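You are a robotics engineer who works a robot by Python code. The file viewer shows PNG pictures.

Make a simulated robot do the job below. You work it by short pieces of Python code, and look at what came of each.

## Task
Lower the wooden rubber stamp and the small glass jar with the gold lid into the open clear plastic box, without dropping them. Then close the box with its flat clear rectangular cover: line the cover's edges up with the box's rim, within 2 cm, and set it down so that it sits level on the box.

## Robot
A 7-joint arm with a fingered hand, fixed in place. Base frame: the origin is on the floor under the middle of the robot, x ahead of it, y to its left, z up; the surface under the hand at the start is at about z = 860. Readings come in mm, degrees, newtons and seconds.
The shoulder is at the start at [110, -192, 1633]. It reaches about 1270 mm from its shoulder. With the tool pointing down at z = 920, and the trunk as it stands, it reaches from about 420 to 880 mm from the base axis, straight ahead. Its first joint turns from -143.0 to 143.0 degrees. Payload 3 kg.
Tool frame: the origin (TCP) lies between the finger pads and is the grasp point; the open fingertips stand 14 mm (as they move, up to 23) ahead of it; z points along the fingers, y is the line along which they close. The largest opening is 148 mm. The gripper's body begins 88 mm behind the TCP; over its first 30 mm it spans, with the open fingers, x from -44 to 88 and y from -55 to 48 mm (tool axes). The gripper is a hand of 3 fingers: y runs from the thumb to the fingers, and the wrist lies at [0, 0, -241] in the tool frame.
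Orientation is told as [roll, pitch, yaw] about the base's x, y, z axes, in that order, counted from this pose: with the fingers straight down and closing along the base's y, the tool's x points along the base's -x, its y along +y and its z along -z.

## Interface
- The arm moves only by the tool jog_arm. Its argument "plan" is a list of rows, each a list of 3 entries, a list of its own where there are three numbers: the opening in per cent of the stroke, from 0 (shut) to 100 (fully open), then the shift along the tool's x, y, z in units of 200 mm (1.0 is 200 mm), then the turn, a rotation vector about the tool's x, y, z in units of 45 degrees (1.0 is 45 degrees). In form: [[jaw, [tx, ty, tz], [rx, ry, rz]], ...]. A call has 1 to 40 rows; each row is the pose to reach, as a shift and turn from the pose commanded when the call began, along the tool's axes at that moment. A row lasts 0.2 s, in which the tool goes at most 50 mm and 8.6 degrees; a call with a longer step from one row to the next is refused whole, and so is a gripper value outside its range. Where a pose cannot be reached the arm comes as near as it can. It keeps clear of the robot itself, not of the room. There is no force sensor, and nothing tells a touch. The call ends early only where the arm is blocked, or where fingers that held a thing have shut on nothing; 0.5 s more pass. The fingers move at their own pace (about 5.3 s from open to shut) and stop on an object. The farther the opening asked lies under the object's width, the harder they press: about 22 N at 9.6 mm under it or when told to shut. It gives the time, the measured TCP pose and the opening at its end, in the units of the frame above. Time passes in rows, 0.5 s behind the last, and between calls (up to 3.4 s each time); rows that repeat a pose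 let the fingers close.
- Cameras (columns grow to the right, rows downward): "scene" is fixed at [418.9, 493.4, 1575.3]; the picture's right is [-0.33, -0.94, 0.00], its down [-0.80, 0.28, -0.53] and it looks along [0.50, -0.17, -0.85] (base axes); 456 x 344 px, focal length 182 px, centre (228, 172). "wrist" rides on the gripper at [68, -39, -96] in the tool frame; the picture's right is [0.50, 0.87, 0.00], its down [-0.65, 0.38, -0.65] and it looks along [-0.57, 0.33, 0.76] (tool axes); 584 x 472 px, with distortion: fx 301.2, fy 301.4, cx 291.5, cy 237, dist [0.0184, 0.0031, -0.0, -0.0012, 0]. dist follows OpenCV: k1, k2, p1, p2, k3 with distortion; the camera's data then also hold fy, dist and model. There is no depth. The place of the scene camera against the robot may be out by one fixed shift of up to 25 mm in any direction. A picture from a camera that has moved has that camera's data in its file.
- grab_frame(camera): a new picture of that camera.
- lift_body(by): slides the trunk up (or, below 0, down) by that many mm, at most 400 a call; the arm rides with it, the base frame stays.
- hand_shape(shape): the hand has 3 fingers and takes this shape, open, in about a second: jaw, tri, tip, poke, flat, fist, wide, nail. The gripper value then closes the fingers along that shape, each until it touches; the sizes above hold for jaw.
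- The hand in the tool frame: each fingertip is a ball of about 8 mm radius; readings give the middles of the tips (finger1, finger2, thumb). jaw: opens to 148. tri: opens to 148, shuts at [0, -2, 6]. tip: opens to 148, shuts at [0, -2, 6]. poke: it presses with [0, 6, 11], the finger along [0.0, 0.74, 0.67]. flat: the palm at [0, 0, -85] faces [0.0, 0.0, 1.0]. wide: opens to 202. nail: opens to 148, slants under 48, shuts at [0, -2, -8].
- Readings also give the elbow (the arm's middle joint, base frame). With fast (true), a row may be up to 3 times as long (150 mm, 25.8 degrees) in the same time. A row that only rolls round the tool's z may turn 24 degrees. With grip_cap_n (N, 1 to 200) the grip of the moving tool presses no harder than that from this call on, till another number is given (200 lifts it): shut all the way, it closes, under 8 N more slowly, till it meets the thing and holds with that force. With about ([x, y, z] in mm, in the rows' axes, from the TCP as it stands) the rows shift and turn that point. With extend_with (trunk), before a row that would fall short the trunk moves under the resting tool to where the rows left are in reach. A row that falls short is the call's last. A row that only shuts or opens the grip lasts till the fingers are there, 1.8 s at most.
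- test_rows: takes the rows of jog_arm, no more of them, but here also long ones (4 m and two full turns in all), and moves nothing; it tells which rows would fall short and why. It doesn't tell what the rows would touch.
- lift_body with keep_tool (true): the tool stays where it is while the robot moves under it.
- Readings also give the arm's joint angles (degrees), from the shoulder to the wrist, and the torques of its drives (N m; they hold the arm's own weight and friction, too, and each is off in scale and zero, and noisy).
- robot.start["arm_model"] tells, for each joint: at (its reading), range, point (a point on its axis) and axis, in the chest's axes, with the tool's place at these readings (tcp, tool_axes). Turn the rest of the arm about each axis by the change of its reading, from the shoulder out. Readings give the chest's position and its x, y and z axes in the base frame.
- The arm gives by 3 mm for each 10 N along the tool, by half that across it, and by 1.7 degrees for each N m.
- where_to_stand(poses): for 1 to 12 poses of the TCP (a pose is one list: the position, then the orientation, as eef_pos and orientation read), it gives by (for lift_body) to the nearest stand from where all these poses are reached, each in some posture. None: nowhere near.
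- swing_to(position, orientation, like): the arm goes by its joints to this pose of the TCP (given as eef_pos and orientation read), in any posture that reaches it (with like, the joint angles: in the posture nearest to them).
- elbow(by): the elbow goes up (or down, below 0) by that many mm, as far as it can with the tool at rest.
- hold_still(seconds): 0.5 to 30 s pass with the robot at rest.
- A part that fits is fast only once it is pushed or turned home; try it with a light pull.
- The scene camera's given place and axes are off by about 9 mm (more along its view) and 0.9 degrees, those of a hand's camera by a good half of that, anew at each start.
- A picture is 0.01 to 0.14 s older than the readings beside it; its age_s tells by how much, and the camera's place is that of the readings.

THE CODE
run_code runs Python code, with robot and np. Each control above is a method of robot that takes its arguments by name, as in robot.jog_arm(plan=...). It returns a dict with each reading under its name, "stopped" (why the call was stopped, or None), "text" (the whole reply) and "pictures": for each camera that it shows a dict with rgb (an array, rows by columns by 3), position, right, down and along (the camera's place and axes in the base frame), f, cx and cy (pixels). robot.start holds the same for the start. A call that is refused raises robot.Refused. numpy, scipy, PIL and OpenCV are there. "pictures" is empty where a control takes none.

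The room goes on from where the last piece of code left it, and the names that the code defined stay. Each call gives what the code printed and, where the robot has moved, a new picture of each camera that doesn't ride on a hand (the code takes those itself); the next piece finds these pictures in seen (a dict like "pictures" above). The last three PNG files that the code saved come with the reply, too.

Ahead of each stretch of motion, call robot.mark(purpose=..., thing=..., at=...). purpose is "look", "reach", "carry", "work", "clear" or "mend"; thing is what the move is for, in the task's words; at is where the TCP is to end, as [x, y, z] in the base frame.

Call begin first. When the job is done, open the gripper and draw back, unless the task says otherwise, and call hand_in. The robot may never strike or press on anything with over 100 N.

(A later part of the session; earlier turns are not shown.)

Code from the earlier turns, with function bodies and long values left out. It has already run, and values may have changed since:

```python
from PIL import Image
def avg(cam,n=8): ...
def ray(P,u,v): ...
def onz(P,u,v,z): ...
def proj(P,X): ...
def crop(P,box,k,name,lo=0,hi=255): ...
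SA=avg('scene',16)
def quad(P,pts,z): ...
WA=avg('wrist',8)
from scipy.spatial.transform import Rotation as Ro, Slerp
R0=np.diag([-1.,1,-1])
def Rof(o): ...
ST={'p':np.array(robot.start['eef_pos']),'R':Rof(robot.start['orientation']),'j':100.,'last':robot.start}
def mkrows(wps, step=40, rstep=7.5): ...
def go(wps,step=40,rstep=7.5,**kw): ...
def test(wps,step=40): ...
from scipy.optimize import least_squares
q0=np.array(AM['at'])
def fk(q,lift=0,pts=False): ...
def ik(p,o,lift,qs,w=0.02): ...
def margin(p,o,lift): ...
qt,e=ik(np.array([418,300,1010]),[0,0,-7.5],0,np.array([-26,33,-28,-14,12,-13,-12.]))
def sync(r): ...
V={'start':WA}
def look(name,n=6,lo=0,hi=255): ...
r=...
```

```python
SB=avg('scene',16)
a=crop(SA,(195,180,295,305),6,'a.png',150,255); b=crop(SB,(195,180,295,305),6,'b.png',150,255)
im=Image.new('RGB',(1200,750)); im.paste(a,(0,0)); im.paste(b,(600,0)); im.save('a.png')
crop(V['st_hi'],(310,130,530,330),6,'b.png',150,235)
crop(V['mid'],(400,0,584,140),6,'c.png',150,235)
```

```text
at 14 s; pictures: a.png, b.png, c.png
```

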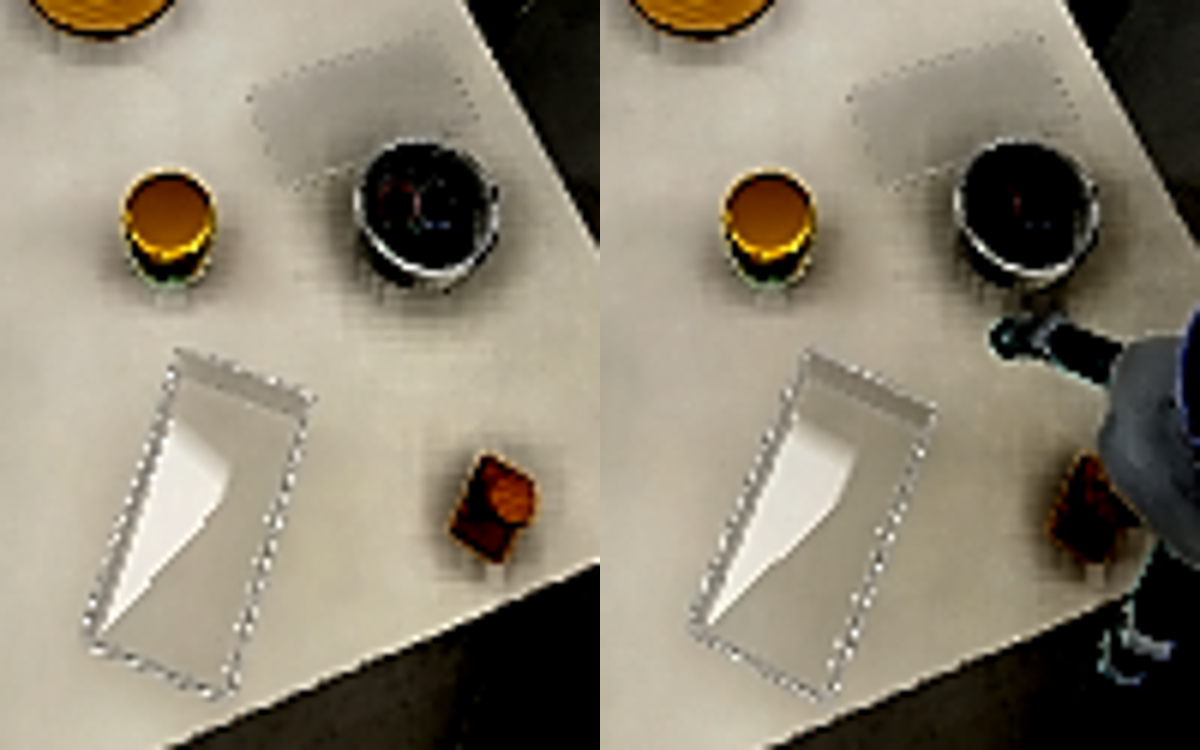

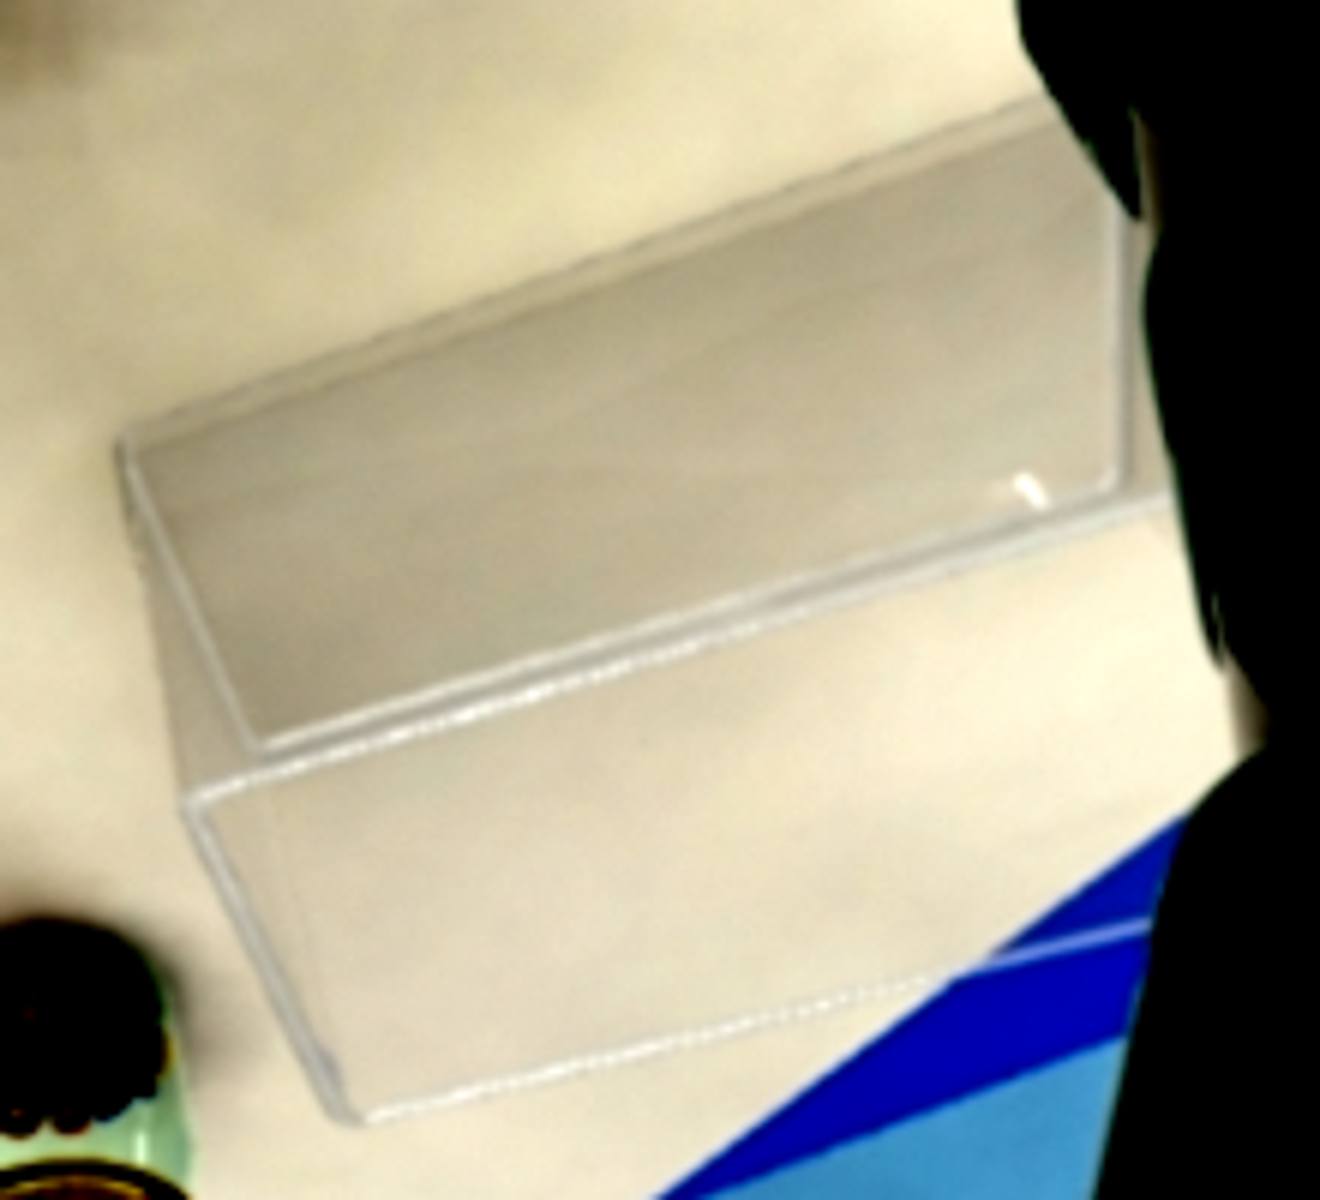

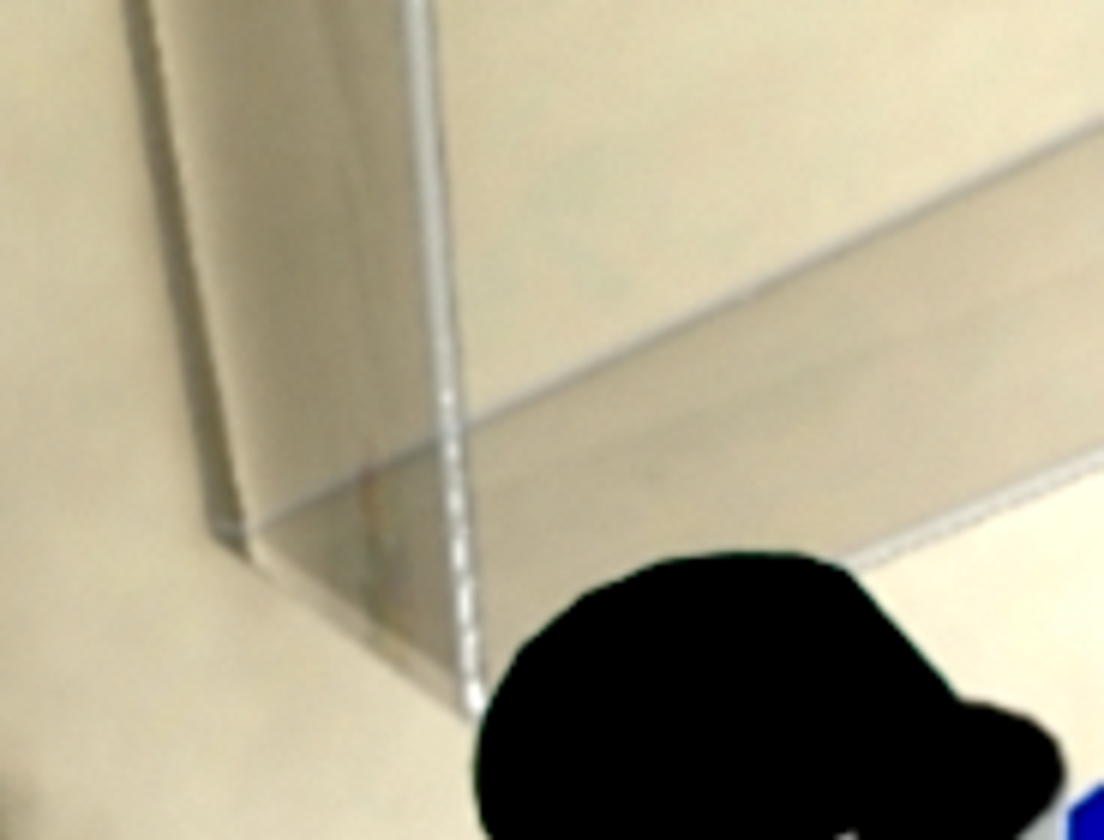

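```python
from PIL import ImageDraw
P=V['st_hi']; r=ST['last']; POSE={'start':(np.array(robot.start['eef_pos']),Rof(robot.start['orientation'])),'mid':(np.array([599.6,318.9,1065.1]),Rof([-.4,.3,-5])),'st_hi':(np.array(r['eef_pos']),Rof(r['orientation']))}
for k,(p,R) in POSE.items():
    Pk=V[k]; print(k,R.T@(Pk['position']-p),(R.T@np.array([Pk['right'],Pk['down'],Pk['along']]).T).round(4).T.tolist())
def overlay(P,box,k,name,polys,lo=0,hi=255,col='red'):
    im=crop(P,box,k,name,lo,hi); d=ImageDraw.Draw(im)
    for poly in polys:
        uv=(proj(P,np.array(poly,float))+.5-np.array(box[:2]))*k
        if len(uv)==1: d.ellipse([uv[0,0]-2,uv[0,1]-2,uv[0,0]+2,uv[0,1]+2],fill=col)
        else: d.line([tuple(x) for x in uv],fill=col,width=1)
    im.save(name); return im
def sph(P,c,rad):
    d=c-P['position']; D=np.linalg.norm(d); d/=D; a=np.cross(d,[0,0,1.]); a/=np.linalg.norm(a); b=np.cross(d,a)
    t=np.linspace(0,2*np.pi,50); rr=rad*np.sqrt(1-(rad/D)**2)
    return c-d*rad**2/D+rr*(np.outer(np.cos(t),a)+np.outer(np.sin(t),b))
p,R=POSE['st_hi']
overlay(P,(0,0,584,472),2,'a.png',[sph(P,p+R@np.array(t),8) for t in r['fingertips']])
crop(V['mid'],(110,0,430,230),4,'b.png',100,240)
crop(V['st_hi'],(100,50,360,380),4,'c.png',60,240)
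```

```text
start [ 68.5 -39.5 -95.2] [[0.5017, 0.865, -0.002], [-0.6554, 0.3788, -0.6534], [-0.5645, 0.3291, 0.7569]]
mid [ 68.  -39.9 -97. ] [[0.5022, 0.8648, -0.0014], [-0.6558, 0.3799, -0.6524], [-0.5637, 0.3285, 0.7579]]
st_hi [ 69.2 -39.9 -96.2] [[0.5003, 0.8659, -0.0018], [-0.6558, 0.3777, -0.6538], [-0.5654, 0.3283, 0.7566]]
at 14 s; pictures: a.png, b.png, c.png
```

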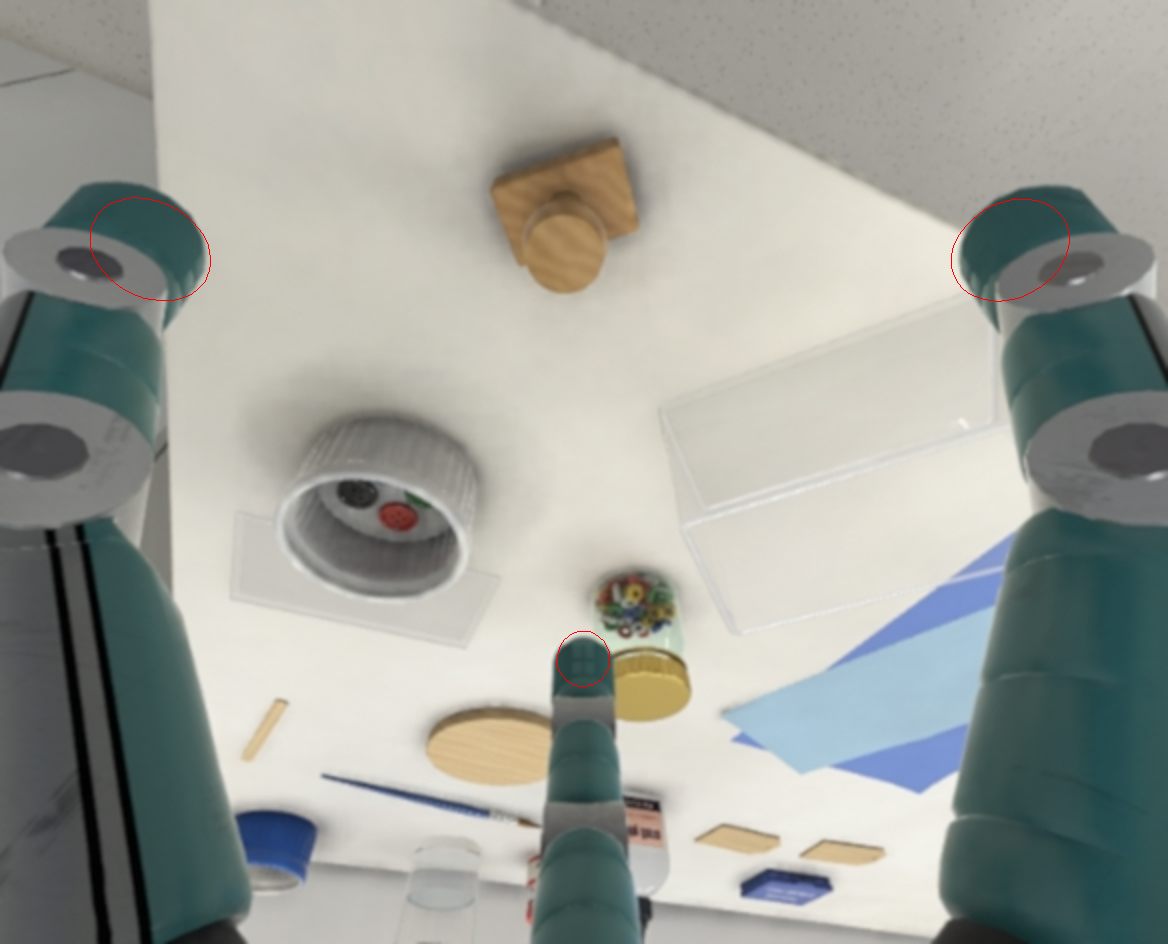

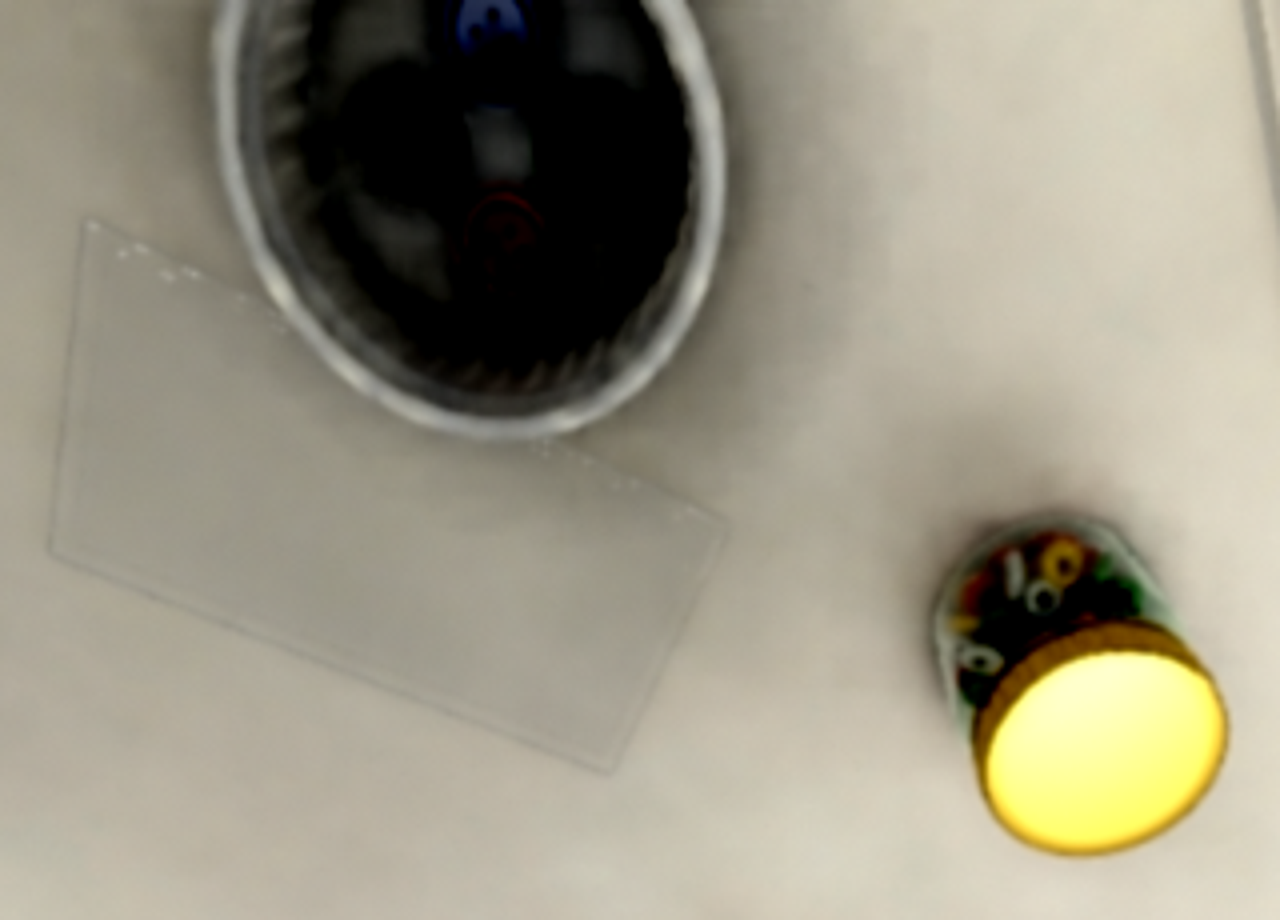

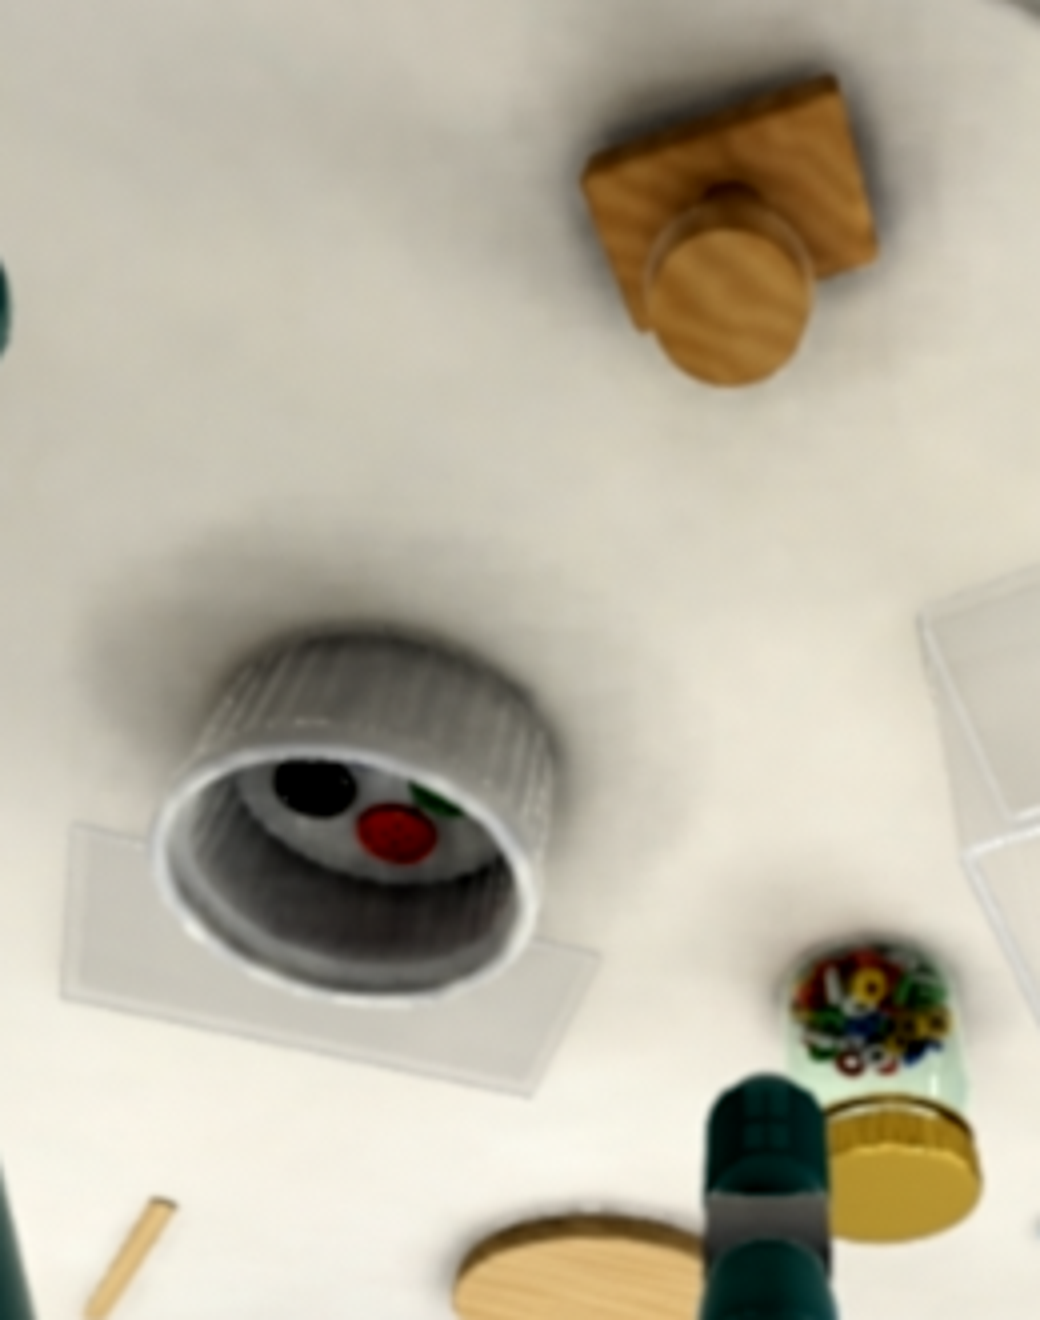

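```python
V['scene']=SB
def c2(x,y): return (x/2-.5,y/2-.5)
def c3(x,y): return (x/3-.5,y/3-.5)
def cc(x0,y0,k): return lambda x,y:(x0+x/k-.5,y0+y/k-.5)
m4=cc(110,0,4); s4=cc(100,50,4); s6=cc(310,130,6); sc6=cc(195-100,180,6); sb10=cc(195,225,10)
OBS={'stickn':{'start':c2(790,120),'mid':c2(293,473),'st_hi':c2(281,703),'scene':c3(744,495)},
'stickf':{'start':c2(675,248),'mid':c2(244,567),'st_hi':c2(247,758),'scene':c3(730,442)},
'brush':{'start':c2(729,300),'mid':c2(330,598),'st_hi':c2(321,775),'scene':c3(693,448)},
'covFL':{'start':(539.7,7.7),'mid':m4(611,773),'st_hi':s4(530,1097)},
'covFR':{'mid':m4(48,551),'st_hi':s4(61,996)},'covNR':{'mid':m4(84,218),'st_hi':s4(73,824)},'covNL':{'mid':m4(732,525),'st_hi':s4(602,957)},
'lb1':{'mid':c2(805,519),'st_hi':c2(723,716),'scene':c3(557,619)},'lb2':{'mid':c2(876,619),'st_hi':c2(801,773),'scene':c3(457,604)},
'db':{'mid':c2(808,564),'st_hi':c2(732,741),'scene':c3(528,604)},'db2':{'st_hi':c2(919,793),'scene':c3(363,640)},
'red':{'mid':c2(473,122),'st_hi':c2(398,517),'scene':c3(784,641)},'black':{'mid':c2(426,69),'st_hi':c2(357,494),'scene':c3(803,643)},
'jar':{'mid':m4(1105,754),'st_hi':s4(888,1195),'scene':c3(670,648)},
'knob':{'st_hi':s4(730,309),'scene':sb10(858,385)},
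'stA':{'st_hi':s4(838,93),'scene':sb10(830,492)},'stB':{'st_hi':s4(878,261),'scene':sb10(748,432)},'stC':{'st_hi':s4(640,333),'scene':sb10(810,298)},
'rimNR':{'st_hi':s6(190,803),'scene':sc6(936,412)},'rimFR':{'st_hi':s6(347,1122),'scene':sc6(808,352)},
}
def corr(P,x):
    Rc=np.array([P['right'],P['down'],P['along']]).T; U,_,Vt=np.linalg.svd(Rc); Rc=U@Vt
    Q=dict(P); Q['position']=np.array(P['position'])+Rc@x[:3]; Rn=Rc@Ro.from_rotvec(np.radians(x[3:6])).as_matrix()
    Q['right'],Q['down'],Q['along']=Rn.T; return Q
def tri(obs,cams):
    A=np.zeros((3,3)); b=np.zeros(3)
    for k,uv in obs.items():
        d=ray(cams[k],*uv); d/=np.linalg.norm(d); M=np.eye(3)-np.outer(d,d); A+=M; b+=M@cams[k]['position']
    return np.linalg.solve(A,b)
def BA():
    global XW,XS,C,PT
    names=list(OBS); X0=np.array([tri(OBS[n],V) for n in names])
    def f(x):
        C={k:corr(P,x[6:12] if k.startswith('scene') else x[:6]) for k,P in V.items()}; res=[]
        for i,n in enumerate(names):
            for k,uv in OBS[n].items(): res+=list((proj(C[k],x[12+3*i:15+3*i])[0]-uv)/.6)
        return np.r_[res,x[:3]/3,x[3:6]/.4,x[6:9]/15,x[9:12]/.8]
    r=least_squares(f,np.r_[np.zeros(12),X0.ravel()],loss='soft_l1')
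    XW,XS=r.x[:6],r.x[6:12]; C={k:corr(P,XS if k.startswith('scene') else XW) for k,P in V.items()}
    PT={n:r.x[12+3*i:15+3*i] for i,n in enumerate(names)}
    print('XW',XW.round(2).tolist(),'XS',XS,'rms',np.sqrt(np.mean(r.fun**2)))
    for n in names: print(n,PT[n])
BA()
```

```text
XW [0.42, 0.54, 0.4, 0.23, 0.09, 0.1] XS [17.  -0.9 -2.  -0.4  0.6 -0.1] rms 0.4089149590487383
stickn [835.  222.7 863.6]
stickf [941.5 204.3 864.4]
brush [953.8 267.  863.4]
covFL [710.2 334.1 866.3]
covFR [708.  184.2 868. ]
covNR [629.8 184.2 866.7]
covNL [629.8 334.6 866.9]
lb1 [726.8 547.2 865.4]
lb2 [796.2 673.7 861.3]
db [764.8 580.4 862.7]
db2 [784.9 798.3 863.5]
red [594.7 266.  872.7]
black [585.1 243.4 873.4]
jar [618.1 419.3 933.3]
knob [409.9 292.4 924.7]
stA [385.5 301.9 877.1]
stB [408.9 320.9 874. ]
stC [438.2 283.6 875.8]
rimNR [481.6 368.5 946.4]
rimFR [533.8 423.7 945.7]
at 14 s; pictures: none, as the robot has not moved
```

```python
def rect(c,ang,L,W,z):
    a=np.radians(ang); u=np.array([np.cos(a),np.sin(a),0]); v=np.array([-np.sin(a),np.cos(a),0]); c=np.array([c[0],c[1],z])
    return np.array([c+i*L/2*u+j*W/2*v for i,j in ((1,1),(1,-1),(-1,-1),(-1,1),(1,1))])
def circ(c,r,z):
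    t=np.linspace(0,2*np.pi,60); return np.c_[c[0]+r*np.cos(t),c[1]+r*np.sin(t),np.full(60,z)]
P=C['st_hi']
for z in (943,946,949):
    A=np.array([onz(P,*s6(*q),z) for q in ((190,803),(1160,503),(347,1122),(1145,925))]); print(A, np.degrees(np.arctan2(*(A[1]-A[0])[1::-1])),np.degrees(np.arctan2(*(A[3]-A[2])[1::-1])),np.linalg.norm(A[0]-A[2]))
A=np.array([onz(P,*s6(*q),864) for q in ((128,455),(260,750),(1115,483))]); print(A,np.linalg.norm(A[0]-A[1]),np.linalg.norm(A[2]-A[1]))
print(quad(P,[s4(581,181),s4(838,93),s4(878,261),s4(640,333)],876))
BOX=dict(c=[455,447],a=136.5)
polys=[rect(BOX['c'],BOX['a'],150,79,946),rect(BOX['c'],BOX['a'],150,79,861),circ(PT['jar'],25,933),circ(PT['jar'],25,922),circ(PT['jar'],25,862),circ(PT['knob'],13,924.5),circ(PT['knob'],13,910),circ((577,256),46,910)]
overlay(P,(100,50,530,380),3,'a.png',polys,60,240)
overlay(C['mid'],(110,0,430,230),4,'b.png',polys[2:5]+polys[7:],60,240)
overlay(C['scene'],(195,180,295,305),8,'c.png',polys,60,255)
```

```text
[[484.6 370.6 943. ]
 [402.1 447.9 943. ]
 [537.  426.2 943. ]
 [456.5 502.8 943. ]] 136.83528723902631 136.41346294858863 76.39803832684505
[[482.  368.8 946. ]
 [401.1 444.7 946. ]
 [533.5 423.3 946. ]
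 [454.4 498.6 946. ]] 136.83528723902631 136.41346294858866 74.99835806551933
[[479.5 366.9 949. ]
 [400.  441.4 949. ]
 [530.  420.5 949. ]
 [452.4 494.3 949. ]] 136.83528723902631 136.41346294858863 73.59867780419361
[[484.6 371.  864. ]
 [534.4 424.  864. ]
 [429.1 523.3 864. ]] 72.74132277955859 144.72872379733346
z 876 c [412.  292.9 876. ] len [47.5 29.2 47.3 28.7] ang [ 129.4   39.3  -51.1 -140.3]
[[415.9 265.3 876. ]
 [385.7 302.  876. ]
 [408.3 320.5 876. ]
 [438.  283.7 876. ]]
at 14 s; pictures: a.png, b.png, c.png
```

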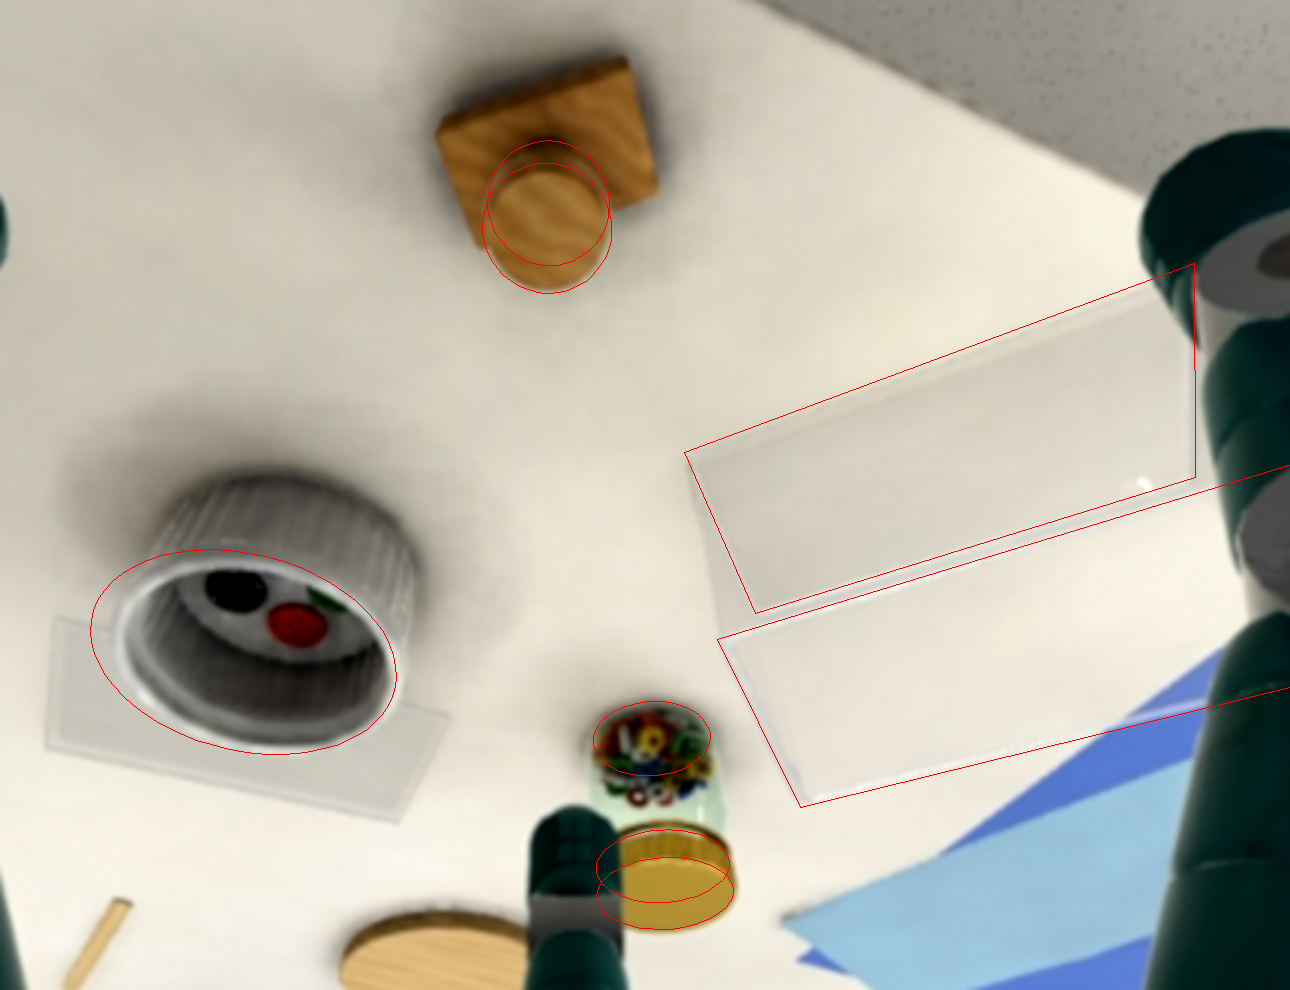

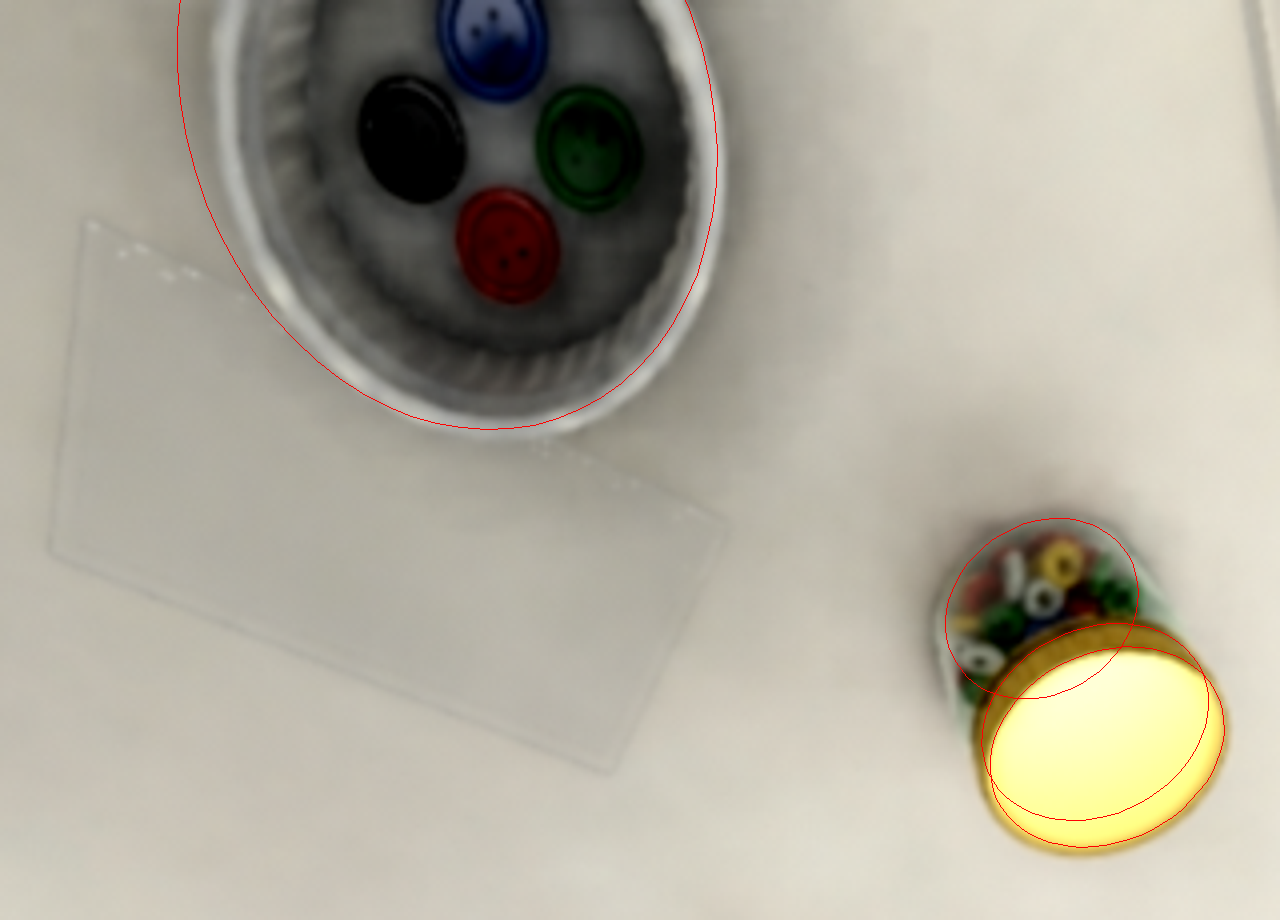

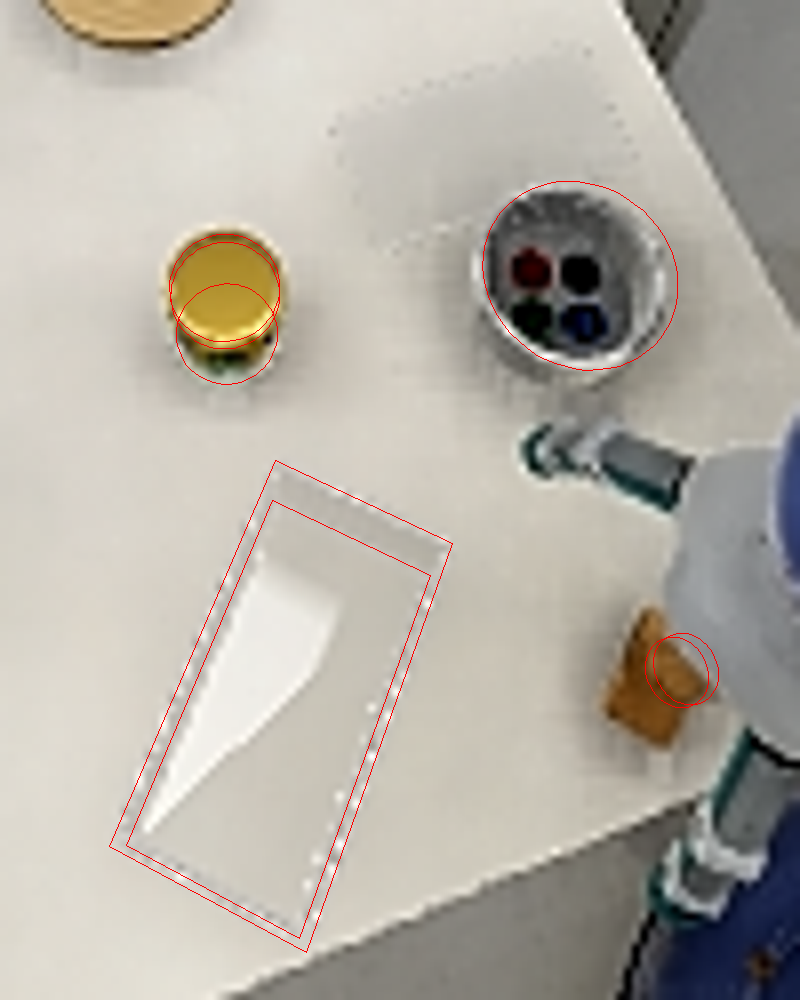

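```python
BOX=dict(c=np.array([456.,447.]),a=136.6)
def bx(s,t=0):
    a=np.radians(BOX['a']); return BOX['c']+s*np.array([np.cos(a),np.sin(a)])+t*np.array([-np.sin(a),np.cos(a)])
print(bx(38),bx(-38))
y=-20.5
for s in (38,-38):
  test([([411,292.5,928],[0,0,y],35),([415,310,1028],[0,0,y],35),([*bx(s),1028],[0,0,-13.4],35),([*bx(s),932],[0,0,-13.4],35),([*bx(s),985],[0,0,-13.4],35),([618,419,985],[0,0,16],35),([618,419,940],[0,0,16],35),([618,419,1040],[0,0,16],35),([*bx(-s),1040],[0,0,16],35),([*bx(-s),940],[0,0,16],35)],48)
for P_ in ([411,292,928],[415,310,1028],[*bx(38),1028],[*bx(-38),1040],[618,419,940],[660,260,875]):
    print(P_,ik(np.array(P_),[0,0,0],0,np.array(ST['last']['joint angles'])))
print(fk(np.array(ST['last']['joint angles'])))
```

```text
[428.4 473.1] [483.6 420.9]
every row is in reach
fingertips at the last pose, as now bent (base frame): [[403.0, 440.0, 934.0], [540.0, 480.0, 934.0], [506.0, 342.0, 934.0]]
every row is in reach
fingertips at the last pose, as now bent (base frame): [[348.0, 492.0, 933.0], [484.0, 532.0, 934.0], [450.0, 394.0, 934.0]]
[411, 292, 928] (array([-84.8,   7.7,  31.7,  23.4,  64.8, -38.2,  -1.8]), np.float64(0.0017891122309103074))
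[415, 310, 1028] (array([-84.5,   9.8,  36. ,  23.9,  75.6, -39. ,   1. ]), np.float64(25.511669263478314))
[np.float64(428.39016250310294), np.float64(473.1093254105681), 1028] (array([-98.2,  18.4,  28.4,  13. ,  32.5, -39. , -27.1]), np.float64(0.01302838638029381))
[np.float64(483.60983749689706), np.float64(420.8906745894319), 1040] (array([-97.4,  17.5,  32.5,  12.7,  38.2, -39. , -32.5]), np.float64(0.015201416639209547))
[618, 419, 940] (array([-63.5,  20.8,  10.8,   9.6,  10. , -34.1, -43.6]), np.float64(0.02087411810364301))
[660, 260, 875] (array([-64.7,  15. ,  20.5,  13.3,  28.7, -34.7, -49.3]), np.float64(0.014967960674427854))
(array([438., 260., 972.]), array([[-1. ,  0.1, -0. ],
       [ 0.1,  1. ,  0. ],
       [ 0. ,  0. , -1. ]]))
at 14 s; pictures: scene
```

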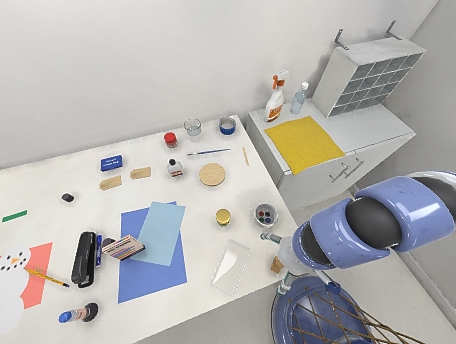

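```python
robot.mark(purpose='reach',thing='wooden rubber stamp',at=[411,292.5,928])
r=go([([412,293,962],[0,0,-20.7],35.5,3)])
P=look('st_mid'); C['st_mid']=corr(P,XW)
```

```text
t: 18.2
eef_pos: [412.3, 293.0, 961.9]
orientation: [-0.1, 0.0, -20.3]
gripper_width: 52.1
shape: jaw
fingertips: [[29.2, 15.8, 5.3], [-27.2, 15.5, 4.3], [0.2, -33.4, 5.6]]
joint angles: [-78.7, 7.0, 31.5, 24.9, 66.5, -38.4, 18.2]
joint torques: [0.37, 15.77, 4.43, 1.98, 0.04, 0.0, -0.06]
elbow: [401.2, 31.9, 1217.7]
joints allow a turn about the tool's z of: [150.0, -190.0]
trunk travel left (down, up): [-751.0, 139.0]
chest position: [1.1, -0.6, 1549.2]
chest axes: [[1.0, 0.0, -0.001], [0.0, 1.0, 0.0002], [0.001, -0.0002, 1.0]]
at 18 s; pictures: scene, w_st_mid.png
```

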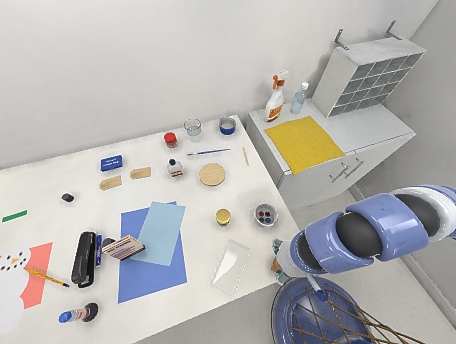

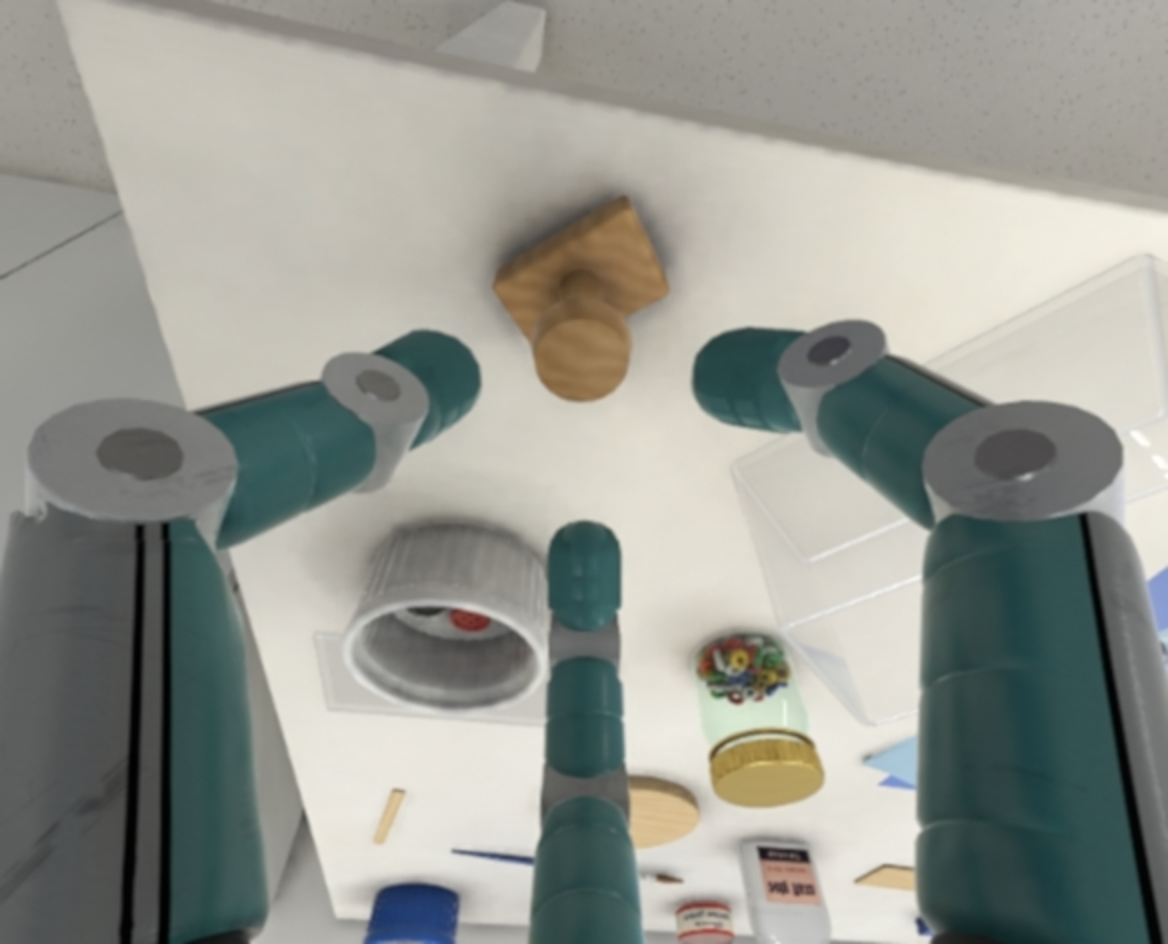

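```python
r=ST['last']; POSE['st_mid']=(np.array(r['eef_pos']),Rof(r['orientation']))
def toolcam(P):
    Q=dict(P); Q['position']=np.array([68.4,-39.5,-96.]); Q['right']=np.array([.5,.866,0]); Q['down']=np.array([-.6556,.3785,-.6534]); Q['along']=np.array([-.5659,.3267,.757]); return corr(Q,XW)
def fpt(P,uv,which,h):
    T=toolcam(P); e={'t':np.array([0,-1.,0]),'1':np.array([.866,.5,0])}[which]; n={'t':np.array([1.,0,0]),'1':np.array([.5,-.866,0])}[which]
    d=ray(T,*uv); X=T['position']+d*(h-n@T['position'])/(n@d); return np.array([X@e,X[2]])
for h in (8.5,9.5,10.5):
  print('h',h)
  for nm,w,pp,dd in (('open t','t',(38,451),(90,263)),('open 1','1',(1135,450),(1070,268)),('52 t','t',(140,454),(377,385)),('52 1','1',(1015,455),(828,351))):
    a=fpt(P,c2(*pp),w,h+.5); b=fpt(P,c2(*dd),w,h); print(nm,a,b,np.linalg.norm(a-b).round(1))
print('disc',[fpt(P,c2(*q),'t',9.5) for q in ((321,372),(428,402),(360,353),(395,423))],[fpt(P,c2(*q),'t',10) for q in ((27,462),(236,462))])
T=toolcam(P)
for q in ((549,648),(620,648),(541,795),(629,795),(549,570),(621,570)):
    d=ray(T,*c2(*q)); e=np.array([-.866,.5,0]); n=np.array([.5,.866,0])
    for rr in (33,42,55):
        X=T['position']+d*(rr-e@T['position'])/(e@d); print(q,rr,round(X@n,1),round(X[2],1),end=' | ')
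    print()
crop(P,(220,80,360,220),8,'a.png')
crop(P,(330,100,584,420),4,'b.png',100,245)
```

```text
h 8.5
open t [ 66.4 -48.7] [ 79.3 -16.4] 34.8
open 1 [ 67.6 -49.5] [ 79.1 -17.9] 33.7
52 t [ 59.5 -44.8] [ 41.3 -15.7] 34.3
52 1 [ 59.3 -45.2] [ 49.3 -12.5] 34.1
h 9.5
open t [ 65.9 -49.5] [ 78.6 -17.7] 34.2
open 1 [ 67.1 -50.3] [ 78.4 -19.2] 33.1
52 t [ 59.1 -45.7] [ 41.2 -17.1] 33.8
52 1 [ 59. -46.] [ 49.1 -13.9] 33.6
h 10.5
open t [ 65.4 -50.3] [ 77.9 -19.1] 33.6
open 1 [ 66.6 -51.1] [ 77.7 -20.6] 32.5
52 t [ 58.8 -46.6] [ 41.2 -18.4] 33.2
52 1 [ 58.7 -46.9] [ 49.  -15.3] 33.0
disc [array([ 48.8, -19.6]), array([ 33.3, -15.8]), array([ 45.5, -11.1]), array([ 36.8, -23.9])] [array([ 65.8, -51.1]), array([ 51.2, -42.2])]
(549, 648) 33 -6.9 -22.5 | (549, 648) 42 -7.5 -16.6 | (549, 648) 55 -8.3 -8.0 | 
(620, 648) 33 8.2 -22.6 | (620, 648) 42 8.8 -16.6 | (620, 648) 55 9.8 -8.0 | 
(541, 795) 33 -7.0 -51.9 | (541, 795) 42 -7.6 -48.4 | (541, 795) 55 -8.5 -43.2 | 
(629, 795) 33 8.4 -52.0 | (629, 795) 42 9.0 -48.4 | (629, 795) 55 10.0 -43.3 | 
(549, 570) 33 -7.8 -1.0 | (549, 570) 42 -8.4 6.7 | (549, 570) 55 -9.4 17.8 | 
(621, 570) 33 9.5 -1.1 | (621, 570) 42 10.2 6.6 | (621, 570) 55 11.3 17.7 |
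at 18 s; pictures: a.png, b.png
```

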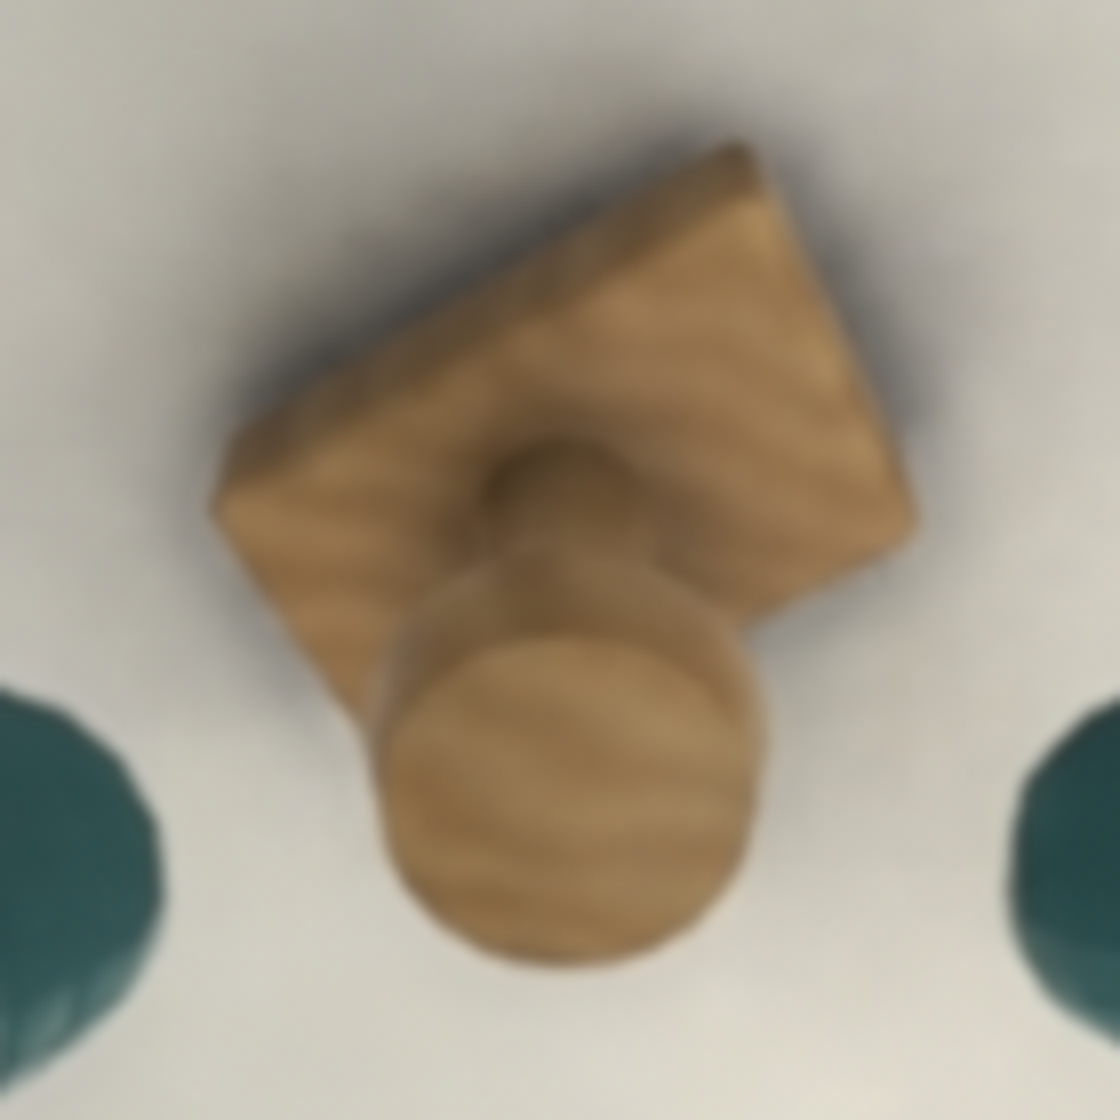

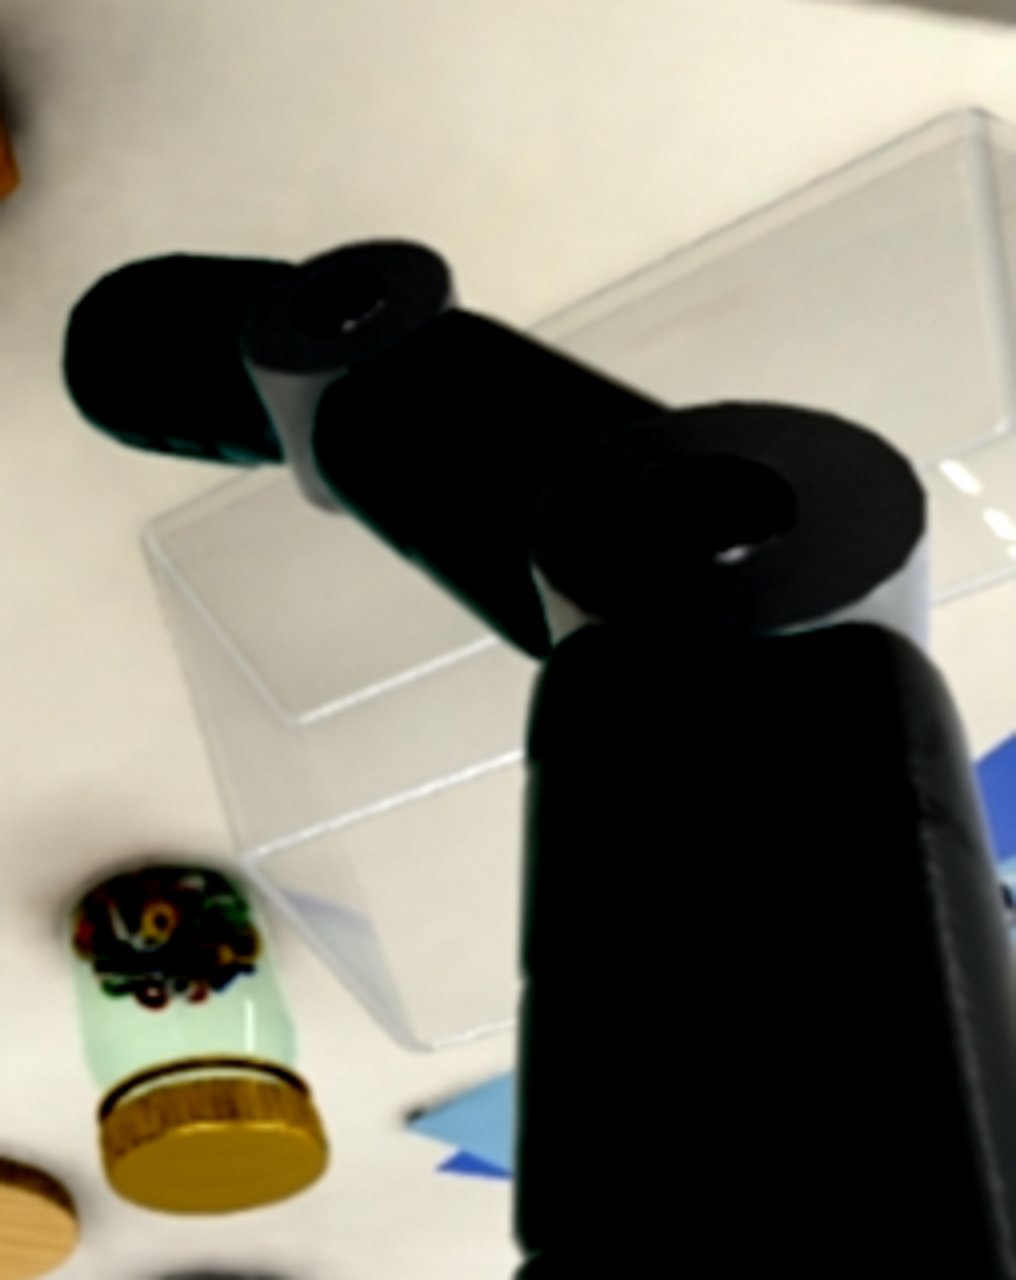

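```python
k8=cc(220,80,8); k4=cc(330,100,4)
for n,uv in {'stickn':c2(398,791),'stickf':c2(379,842),'brush':c2(451,851),'covFR':c2(327,709),'covNR':c2(314,633),'lb1':c2(863,763),'db':c2(878,783),'red':c2(470,617),'jar':k4(213,1168),
  'knob':k8(568,802),'stA':k8(772,198),'stB':k8(920,532),'rimNR':k4(248,858),'rimFR':k4(422,1048)}.items(): OBS[n]['st_mid']=uv
OBS['stD']={'st_hi':s4(581,181),'st_mid':k8(209,507)}
OBS['flNR']={'st_hi':s6(128,455),'st_mid':k4(150,540)}
OBS['flFR']={'st_hi':s6(260,750),'st_mid':k4(295,722)}
OBS['flFL']={'st_hi':s6(1115,483),'st_mid':k4(1005,428)}
BA()
P=C['st_mid']; kc=(411.5,292.8)
polys=[circ(kc,12.3,922),circ(kc,12.6,910),circ(kc,6.5,878),rect(kc,129.3,47,29,878),rect(kc,129.3,47,29,864)]
overlay(P,(220,80,360,220),8,'a.png',polys)
polys=[rect(BOX['c'],BOX['a'],150,79,946),rect(BOX['c'],BOX['a'],144,73,946),rect(BOX['c'],BOX['a'],150,79,861),circ(PT['jar'],26.3,933),circ(PT['jar'],26.3,920),circ(PT['jar'],27.5,910),circ(PT['jar'],27.5,866)]
overlay(P,(330,100,584,420),4,'b.png',polys,100,245)
crop(P,(350,215,470,375),8,'c.png',160,235)
```

```text
XW [0.09, -2.35, -2.17, 0.1, 0.27, 0.16] XS [14.  -2.5 -4.4 -0.6  0.9 -0.2] rms 0.5306930953324374
stickn [831.9 222.3 863.7]
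stickf [938.5 204.1 864.4]
brush [950.4 266.6 864.3]
covFL [706.8 333.5 867.1]
covFR [704.8 183.7 868.1]
covNR [626.7 183.7 866.6]
covNL [626.6 333.9 867.5]
lb1 [723.7 547.2 866.3]
lb2 [792.4 673.1 863.3]
db [762.7 581.1 862.3]
db2 [780.1 796.8 866.5]
red [591.8 265.3 872.1]
black [582.  242.7 873.5]
jar [615.1 418.5 933.5]
knob [407.2 291.6 922.9]
stA [381.8 301.5 879.4]
stB [405.5 319.7 875.4]
stC [435.1 282.8 875.5]
rimNR [480.1 369.2 944.1]
rimFR [531.9 424.8 944.6]
stD [412.2 264.4 877.7]
flNR [482.7 370.9 862.1]
flFR [535.  426.7 859.6]
flFL [426.8 523.8 863. ]
at 18 s; pictures: a.png, b.png, c.png
```

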